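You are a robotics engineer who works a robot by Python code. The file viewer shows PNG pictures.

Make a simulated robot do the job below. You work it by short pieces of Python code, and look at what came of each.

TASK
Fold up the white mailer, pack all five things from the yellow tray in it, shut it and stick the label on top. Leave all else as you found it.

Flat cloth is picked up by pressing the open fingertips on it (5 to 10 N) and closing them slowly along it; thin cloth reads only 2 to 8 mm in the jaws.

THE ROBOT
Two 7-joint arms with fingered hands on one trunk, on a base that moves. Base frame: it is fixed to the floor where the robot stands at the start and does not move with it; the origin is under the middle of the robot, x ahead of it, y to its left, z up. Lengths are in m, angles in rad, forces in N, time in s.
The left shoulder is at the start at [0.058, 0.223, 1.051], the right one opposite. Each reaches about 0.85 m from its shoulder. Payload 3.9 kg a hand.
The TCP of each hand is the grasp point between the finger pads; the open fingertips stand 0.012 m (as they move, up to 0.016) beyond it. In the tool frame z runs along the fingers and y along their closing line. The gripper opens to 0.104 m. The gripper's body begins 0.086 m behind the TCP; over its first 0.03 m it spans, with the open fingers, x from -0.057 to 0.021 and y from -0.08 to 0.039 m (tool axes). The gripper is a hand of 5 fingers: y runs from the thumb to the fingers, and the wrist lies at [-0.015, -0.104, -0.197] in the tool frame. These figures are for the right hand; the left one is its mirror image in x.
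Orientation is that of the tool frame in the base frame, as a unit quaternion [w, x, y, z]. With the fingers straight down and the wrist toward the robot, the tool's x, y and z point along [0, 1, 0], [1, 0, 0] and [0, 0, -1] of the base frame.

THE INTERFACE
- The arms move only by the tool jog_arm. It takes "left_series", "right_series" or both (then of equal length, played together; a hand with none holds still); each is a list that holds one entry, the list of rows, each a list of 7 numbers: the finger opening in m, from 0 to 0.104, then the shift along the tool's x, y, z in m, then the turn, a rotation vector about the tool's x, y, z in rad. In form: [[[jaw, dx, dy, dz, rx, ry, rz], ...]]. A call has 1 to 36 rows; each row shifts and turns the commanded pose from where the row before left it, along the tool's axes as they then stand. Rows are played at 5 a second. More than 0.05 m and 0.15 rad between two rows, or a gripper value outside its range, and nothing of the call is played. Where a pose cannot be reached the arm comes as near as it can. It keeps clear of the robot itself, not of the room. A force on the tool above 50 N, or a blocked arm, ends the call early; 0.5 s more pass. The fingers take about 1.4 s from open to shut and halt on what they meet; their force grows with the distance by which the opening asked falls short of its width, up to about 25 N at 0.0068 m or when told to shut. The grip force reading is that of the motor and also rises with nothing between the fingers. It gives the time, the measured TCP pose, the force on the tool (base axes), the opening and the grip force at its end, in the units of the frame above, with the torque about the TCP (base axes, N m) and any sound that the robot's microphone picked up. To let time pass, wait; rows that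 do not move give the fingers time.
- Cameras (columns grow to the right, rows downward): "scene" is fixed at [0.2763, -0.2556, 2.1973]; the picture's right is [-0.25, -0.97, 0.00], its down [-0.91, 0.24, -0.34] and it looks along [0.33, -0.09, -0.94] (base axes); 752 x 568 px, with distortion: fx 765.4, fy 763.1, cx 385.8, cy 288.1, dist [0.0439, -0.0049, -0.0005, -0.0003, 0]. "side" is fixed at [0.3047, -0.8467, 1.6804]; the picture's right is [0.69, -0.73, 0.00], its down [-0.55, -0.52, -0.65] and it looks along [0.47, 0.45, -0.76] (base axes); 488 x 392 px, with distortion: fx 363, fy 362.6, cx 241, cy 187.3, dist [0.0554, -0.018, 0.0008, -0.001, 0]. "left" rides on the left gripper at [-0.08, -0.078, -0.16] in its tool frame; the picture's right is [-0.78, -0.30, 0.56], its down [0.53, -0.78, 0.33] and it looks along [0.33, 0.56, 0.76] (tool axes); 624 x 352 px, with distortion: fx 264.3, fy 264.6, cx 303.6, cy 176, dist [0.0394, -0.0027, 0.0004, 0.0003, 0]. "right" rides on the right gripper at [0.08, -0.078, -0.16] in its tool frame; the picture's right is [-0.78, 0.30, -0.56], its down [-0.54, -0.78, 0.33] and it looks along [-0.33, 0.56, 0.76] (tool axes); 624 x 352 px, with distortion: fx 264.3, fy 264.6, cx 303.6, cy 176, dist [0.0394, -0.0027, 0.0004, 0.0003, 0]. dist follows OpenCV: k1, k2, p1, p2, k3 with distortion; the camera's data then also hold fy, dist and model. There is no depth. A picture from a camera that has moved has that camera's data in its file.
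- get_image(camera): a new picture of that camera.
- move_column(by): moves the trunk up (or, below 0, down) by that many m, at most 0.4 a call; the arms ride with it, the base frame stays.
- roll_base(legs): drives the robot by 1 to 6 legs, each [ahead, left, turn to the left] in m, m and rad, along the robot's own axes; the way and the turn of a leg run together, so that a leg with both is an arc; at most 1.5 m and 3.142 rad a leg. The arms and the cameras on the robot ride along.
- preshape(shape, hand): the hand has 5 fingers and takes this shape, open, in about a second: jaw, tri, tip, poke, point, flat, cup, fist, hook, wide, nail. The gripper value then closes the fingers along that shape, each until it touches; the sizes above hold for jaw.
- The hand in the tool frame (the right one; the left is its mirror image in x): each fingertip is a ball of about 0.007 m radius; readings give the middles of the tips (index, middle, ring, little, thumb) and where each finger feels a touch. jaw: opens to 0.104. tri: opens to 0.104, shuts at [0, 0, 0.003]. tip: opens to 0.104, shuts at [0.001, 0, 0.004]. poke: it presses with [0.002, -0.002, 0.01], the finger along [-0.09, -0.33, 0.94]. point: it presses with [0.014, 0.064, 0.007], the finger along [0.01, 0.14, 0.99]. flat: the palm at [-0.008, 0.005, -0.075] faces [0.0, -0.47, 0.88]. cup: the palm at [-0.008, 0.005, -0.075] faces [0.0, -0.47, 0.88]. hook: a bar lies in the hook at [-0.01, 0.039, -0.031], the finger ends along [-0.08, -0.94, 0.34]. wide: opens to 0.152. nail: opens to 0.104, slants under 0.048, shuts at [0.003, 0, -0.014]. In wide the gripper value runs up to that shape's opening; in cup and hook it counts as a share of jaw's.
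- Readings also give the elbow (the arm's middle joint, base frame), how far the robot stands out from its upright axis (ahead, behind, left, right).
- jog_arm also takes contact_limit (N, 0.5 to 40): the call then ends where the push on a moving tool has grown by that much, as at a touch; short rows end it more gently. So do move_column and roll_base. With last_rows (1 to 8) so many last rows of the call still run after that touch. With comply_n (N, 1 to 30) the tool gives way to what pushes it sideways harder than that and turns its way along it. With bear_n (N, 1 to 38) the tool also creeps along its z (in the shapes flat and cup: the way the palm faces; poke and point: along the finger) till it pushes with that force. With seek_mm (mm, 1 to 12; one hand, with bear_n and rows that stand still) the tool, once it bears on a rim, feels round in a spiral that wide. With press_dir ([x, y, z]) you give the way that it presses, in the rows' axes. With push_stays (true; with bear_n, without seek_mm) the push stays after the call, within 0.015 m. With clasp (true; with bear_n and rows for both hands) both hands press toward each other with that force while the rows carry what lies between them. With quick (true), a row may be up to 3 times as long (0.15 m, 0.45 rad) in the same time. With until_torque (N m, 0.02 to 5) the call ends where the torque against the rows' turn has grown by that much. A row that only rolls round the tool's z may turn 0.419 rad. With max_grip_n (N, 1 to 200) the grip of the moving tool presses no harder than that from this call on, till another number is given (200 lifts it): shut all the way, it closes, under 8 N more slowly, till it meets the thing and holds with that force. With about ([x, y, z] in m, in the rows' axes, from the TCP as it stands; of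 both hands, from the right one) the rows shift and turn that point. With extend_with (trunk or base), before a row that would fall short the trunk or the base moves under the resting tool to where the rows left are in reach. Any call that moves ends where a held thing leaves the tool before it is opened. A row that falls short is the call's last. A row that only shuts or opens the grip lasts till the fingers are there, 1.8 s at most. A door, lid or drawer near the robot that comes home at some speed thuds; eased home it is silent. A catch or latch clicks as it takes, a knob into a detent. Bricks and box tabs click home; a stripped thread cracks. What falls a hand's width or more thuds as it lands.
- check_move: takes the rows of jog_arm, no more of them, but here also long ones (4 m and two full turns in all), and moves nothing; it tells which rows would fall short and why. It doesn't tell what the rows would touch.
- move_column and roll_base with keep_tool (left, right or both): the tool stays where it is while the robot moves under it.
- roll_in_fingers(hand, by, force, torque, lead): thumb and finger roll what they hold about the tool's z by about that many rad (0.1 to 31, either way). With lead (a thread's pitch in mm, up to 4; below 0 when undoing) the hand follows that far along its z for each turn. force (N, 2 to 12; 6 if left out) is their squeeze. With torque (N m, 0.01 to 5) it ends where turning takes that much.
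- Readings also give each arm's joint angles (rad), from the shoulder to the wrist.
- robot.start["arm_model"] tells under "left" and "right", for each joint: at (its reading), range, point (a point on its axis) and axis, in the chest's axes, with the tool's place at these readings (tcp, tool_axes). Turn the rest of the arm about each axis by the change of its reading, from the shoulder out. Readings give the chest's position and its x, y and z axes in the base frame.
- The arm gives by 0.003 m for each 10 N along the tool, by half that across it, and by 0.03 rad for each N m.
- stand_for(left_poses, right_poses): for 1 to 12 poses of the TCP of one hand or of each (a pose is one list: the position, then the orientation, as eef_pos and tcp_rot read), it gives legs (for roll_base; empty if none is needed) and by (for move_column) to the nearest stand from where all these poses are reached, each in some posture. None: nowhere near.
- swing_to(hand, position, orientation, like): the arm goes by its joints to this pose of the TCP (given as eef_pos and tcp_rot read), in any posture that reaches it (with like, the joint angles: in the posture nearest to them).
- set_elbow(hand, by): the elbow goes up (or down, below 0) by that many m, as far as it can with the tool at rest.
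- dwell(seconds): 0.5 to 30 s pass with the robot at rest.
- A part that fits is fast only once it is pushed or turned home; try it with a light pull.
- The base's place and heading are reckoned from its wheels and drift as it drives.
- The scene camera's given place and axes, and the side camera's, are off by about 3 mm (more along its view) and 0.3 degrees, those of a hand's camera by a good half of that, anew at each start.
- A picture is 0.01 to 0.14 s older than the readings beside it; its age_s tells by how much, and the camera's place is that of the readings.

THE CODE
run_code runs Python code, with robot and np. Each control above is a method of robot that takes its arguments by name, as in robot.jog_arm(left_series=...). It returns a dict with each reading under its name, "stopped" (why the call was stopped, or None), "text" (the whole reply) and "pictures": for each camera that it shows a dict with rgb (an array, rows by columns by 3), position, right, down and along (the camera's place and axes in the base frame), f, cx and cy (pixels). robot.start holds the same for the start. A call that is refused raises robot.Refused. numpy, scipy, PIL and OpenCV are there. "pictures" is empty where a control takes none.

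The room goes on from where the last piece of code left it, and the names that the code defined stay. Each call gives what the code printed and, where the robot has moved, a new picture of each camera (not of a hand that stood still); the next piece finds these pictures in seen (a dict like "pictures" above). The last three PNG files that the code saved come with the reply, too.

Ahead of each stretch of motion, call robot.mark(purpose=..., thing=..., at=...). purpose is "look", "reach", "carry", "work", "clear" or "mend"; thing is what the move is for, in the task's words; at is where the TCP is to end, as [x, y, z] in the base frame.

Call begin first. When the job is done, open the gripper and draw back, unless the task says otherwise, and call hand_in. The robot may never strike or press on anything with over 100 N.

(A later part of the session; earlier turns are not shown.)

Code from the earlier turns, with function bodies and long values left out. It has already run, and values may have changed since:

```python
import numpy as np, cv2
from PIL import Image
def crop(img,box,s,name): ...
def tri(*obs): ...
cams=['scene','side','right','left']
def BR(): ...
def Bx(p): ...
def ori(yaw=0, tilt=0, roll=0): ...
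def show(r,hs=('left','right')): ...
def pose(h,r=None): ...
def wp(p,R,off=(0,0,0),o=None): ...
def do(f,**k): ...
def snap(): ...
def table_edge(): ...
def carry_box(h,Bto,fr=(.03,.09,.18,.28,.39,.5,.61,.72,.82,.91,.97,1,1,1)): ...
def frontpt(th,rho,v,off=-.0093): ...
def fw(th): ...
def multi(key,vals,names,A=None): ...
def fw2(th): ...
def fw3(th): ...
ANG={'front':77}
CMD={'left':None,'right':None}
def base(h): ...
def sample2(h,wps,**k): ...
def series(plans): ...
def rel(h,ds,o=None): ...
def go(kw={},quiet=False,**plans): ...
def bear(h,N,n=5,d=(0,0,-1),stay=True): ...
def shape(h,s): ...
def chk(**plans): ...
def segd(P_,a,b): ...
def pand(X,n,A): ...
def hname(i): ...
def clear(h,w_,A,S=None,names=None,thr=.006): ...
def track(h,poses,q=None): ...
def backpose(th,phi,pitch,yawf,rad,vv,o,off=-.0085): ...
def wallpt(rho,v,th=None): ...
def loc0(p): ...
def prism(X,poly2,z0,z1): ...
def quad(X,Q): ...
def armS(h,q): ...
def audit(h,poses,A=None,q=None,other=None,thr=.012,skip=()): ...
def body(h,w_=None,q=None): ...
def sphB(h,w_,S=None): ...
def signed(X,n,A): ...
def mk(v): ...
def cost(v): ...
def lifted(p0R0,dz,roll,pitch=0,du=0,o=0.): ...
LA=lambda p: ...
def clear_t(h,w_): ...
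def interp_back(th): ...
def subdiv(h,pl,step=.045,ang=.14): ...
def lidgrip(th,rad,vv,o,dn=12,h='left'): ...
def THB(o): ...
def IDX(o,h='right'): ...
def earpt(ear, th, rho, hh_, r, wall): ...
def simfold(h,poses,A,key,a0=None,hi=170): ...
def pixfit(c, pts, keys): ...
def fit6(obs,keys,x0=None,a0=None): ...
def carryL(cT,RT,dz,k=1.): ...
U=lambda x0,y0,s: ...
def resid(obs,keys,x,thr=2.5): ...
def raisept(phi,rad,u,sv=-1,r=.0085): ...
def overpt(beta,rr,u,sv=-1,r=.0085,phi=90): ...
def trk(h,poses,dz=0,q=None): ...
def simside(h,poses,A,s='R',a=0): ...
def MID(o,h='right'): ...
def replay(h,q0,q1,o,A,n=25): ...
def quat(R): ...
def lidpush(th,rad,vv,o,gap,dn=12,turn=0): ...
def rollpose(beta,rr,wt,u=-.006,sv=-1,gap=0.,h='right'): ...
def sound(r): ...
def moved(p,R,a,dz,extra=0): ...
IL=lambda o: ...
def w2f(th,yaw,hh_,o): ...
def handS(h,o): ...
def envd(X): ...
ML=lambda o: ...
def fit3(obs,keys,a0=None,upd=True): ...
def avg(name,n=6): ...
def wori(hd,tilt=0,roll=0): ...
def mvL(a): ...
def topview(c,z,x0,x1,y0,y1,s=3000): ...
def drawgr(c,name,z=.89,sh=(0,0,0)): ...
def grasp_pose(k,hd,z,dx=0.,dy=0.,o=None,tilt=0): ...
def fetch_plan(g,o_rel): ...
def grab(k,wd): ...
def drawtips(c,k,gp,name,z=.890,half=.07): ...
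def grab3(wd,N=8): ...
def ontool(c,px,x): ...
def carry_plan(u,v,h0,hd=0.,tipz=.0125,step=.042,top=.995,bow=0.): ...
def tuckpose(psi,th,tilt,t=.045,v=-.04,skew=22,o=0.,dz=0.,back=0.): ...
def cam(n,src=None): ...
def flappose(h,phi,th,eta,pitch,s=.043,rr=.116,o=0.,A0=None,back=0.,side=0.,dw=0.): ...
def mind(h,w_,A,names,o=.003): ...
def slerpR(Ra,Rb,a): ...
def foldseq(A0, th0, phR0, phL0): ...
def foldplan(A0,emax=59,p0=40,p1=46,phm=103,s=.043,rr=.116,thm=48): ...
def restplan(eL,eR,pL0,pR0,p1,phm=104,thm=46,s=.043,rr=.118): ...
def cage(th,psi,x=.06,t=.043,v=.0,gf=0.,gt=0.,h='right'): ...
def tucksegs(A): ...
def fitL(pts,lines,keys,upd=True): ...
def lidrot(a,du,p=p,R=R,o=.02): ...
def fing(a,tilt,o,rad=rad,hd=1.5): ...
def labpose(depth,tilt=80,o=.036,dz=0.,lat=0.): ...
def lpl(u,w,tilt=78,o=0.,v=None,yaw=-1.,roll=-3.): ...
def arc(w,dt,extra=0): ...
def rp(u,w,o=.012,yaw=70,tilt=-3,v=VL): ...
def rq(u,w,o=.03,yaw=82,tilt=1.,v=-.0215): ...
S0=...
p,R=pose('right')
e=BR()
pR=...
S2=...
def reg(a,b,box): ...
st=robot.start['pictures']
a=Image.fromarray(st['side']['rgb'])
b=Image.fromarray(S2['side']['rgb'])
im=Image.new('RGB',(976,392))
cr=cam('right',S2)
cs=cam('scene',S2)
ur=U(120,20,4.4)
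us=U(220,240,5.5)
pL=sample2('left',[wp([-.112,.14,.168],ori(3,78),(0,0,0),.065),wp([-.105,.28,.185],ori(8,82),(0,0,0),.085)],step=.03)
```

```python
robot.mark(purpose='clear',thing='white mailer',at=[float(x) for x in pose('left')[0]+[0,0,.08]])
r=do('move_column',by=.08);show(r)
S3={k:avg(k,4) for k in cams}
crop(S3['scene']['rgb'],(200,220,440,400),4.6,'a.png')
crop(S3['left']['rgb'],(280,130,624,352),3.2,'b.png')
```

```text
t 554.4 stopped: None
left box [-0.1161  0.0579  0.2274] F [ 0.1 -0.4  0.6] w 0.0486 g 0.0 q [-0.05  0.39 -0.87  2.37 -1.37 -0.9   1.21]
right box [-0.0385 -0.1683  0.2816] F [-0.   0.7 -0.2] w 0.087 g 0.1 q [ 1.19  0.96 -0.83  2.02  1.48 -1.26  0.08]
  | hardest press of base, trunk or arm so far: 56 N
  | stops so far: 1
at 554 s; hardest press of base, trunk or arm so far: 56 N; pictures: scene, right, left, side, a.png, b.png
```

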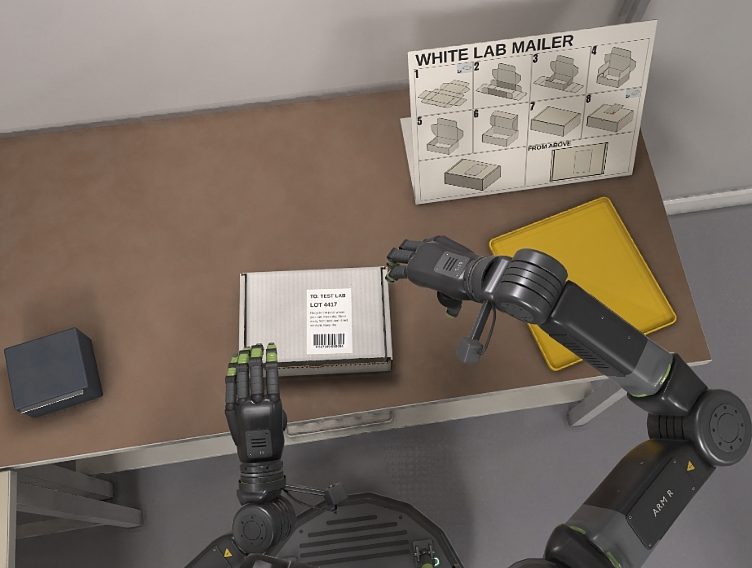

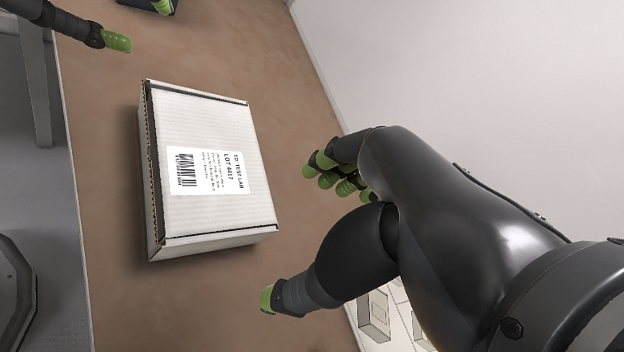

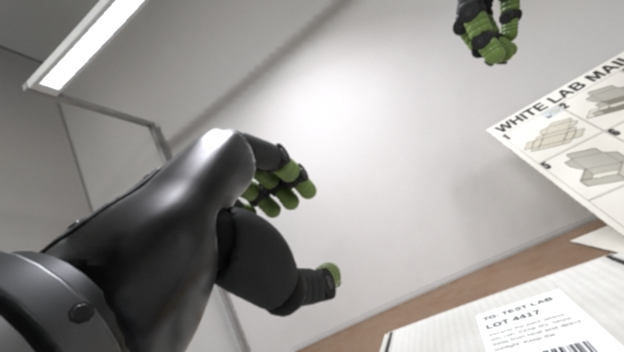

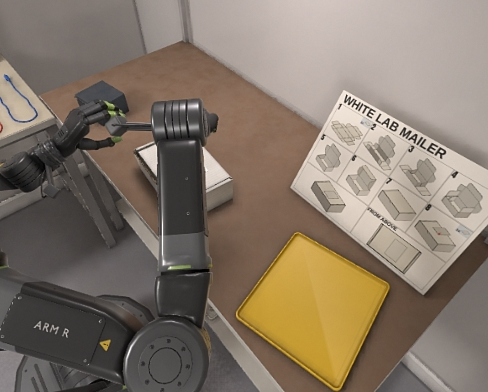

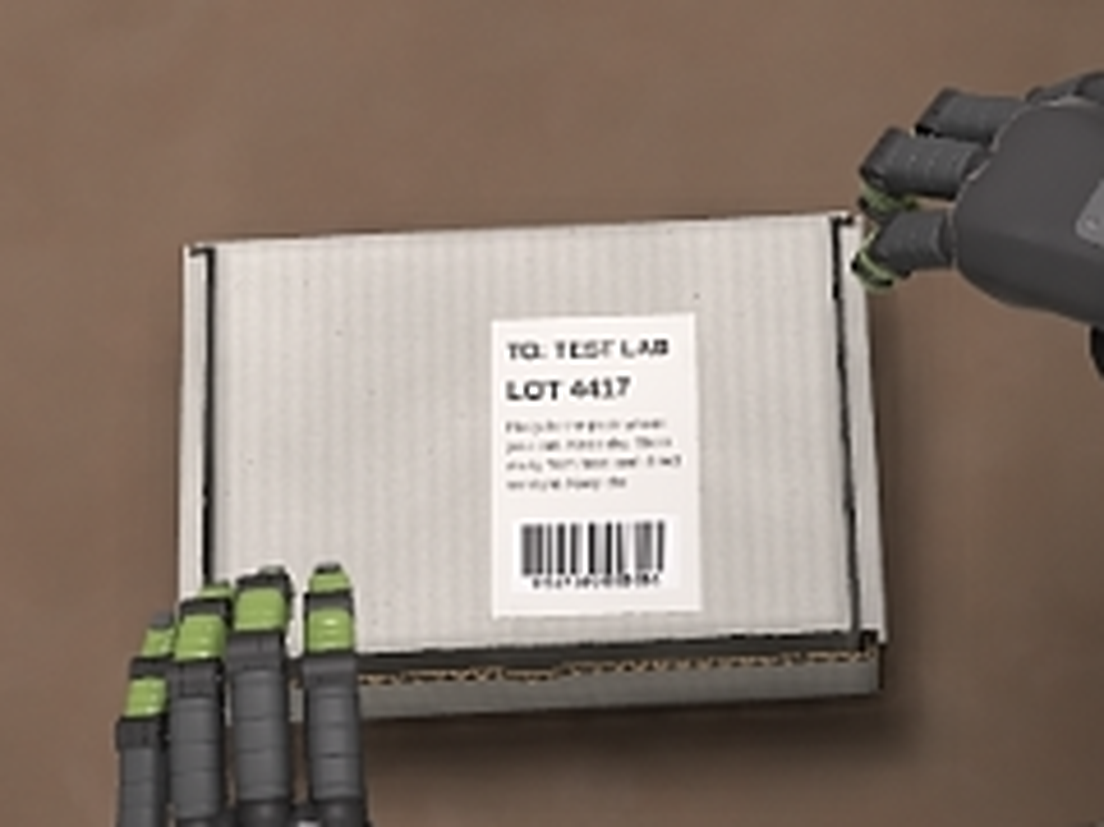

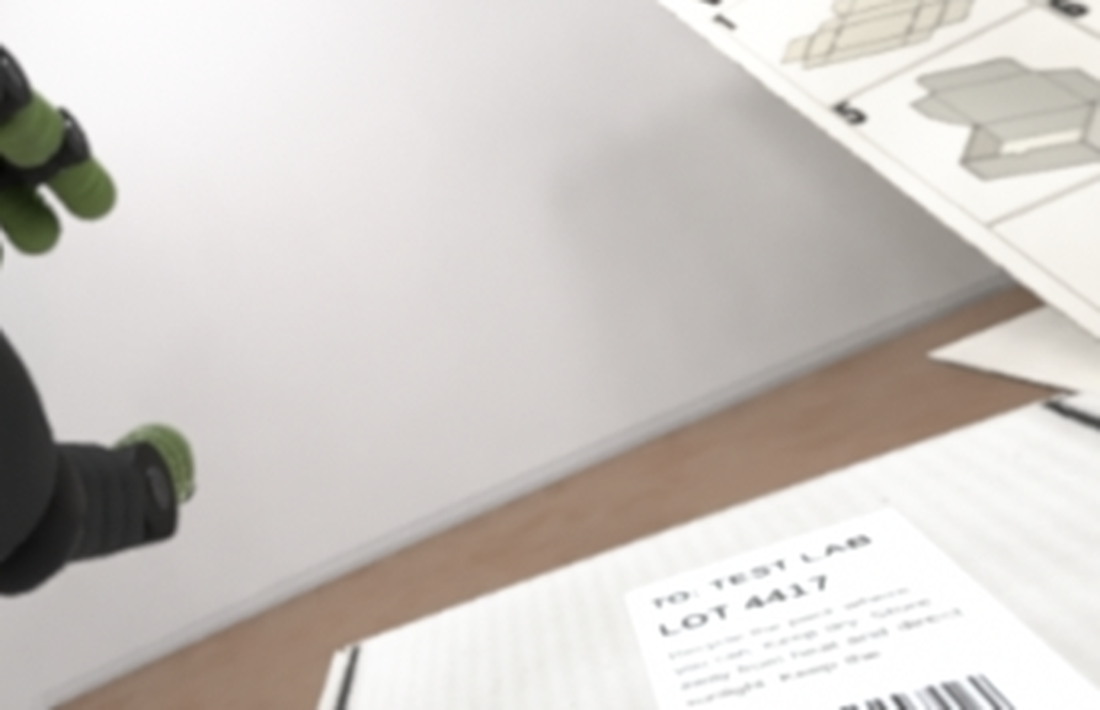

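Request:
hand_in()

```text
Handed in.
```

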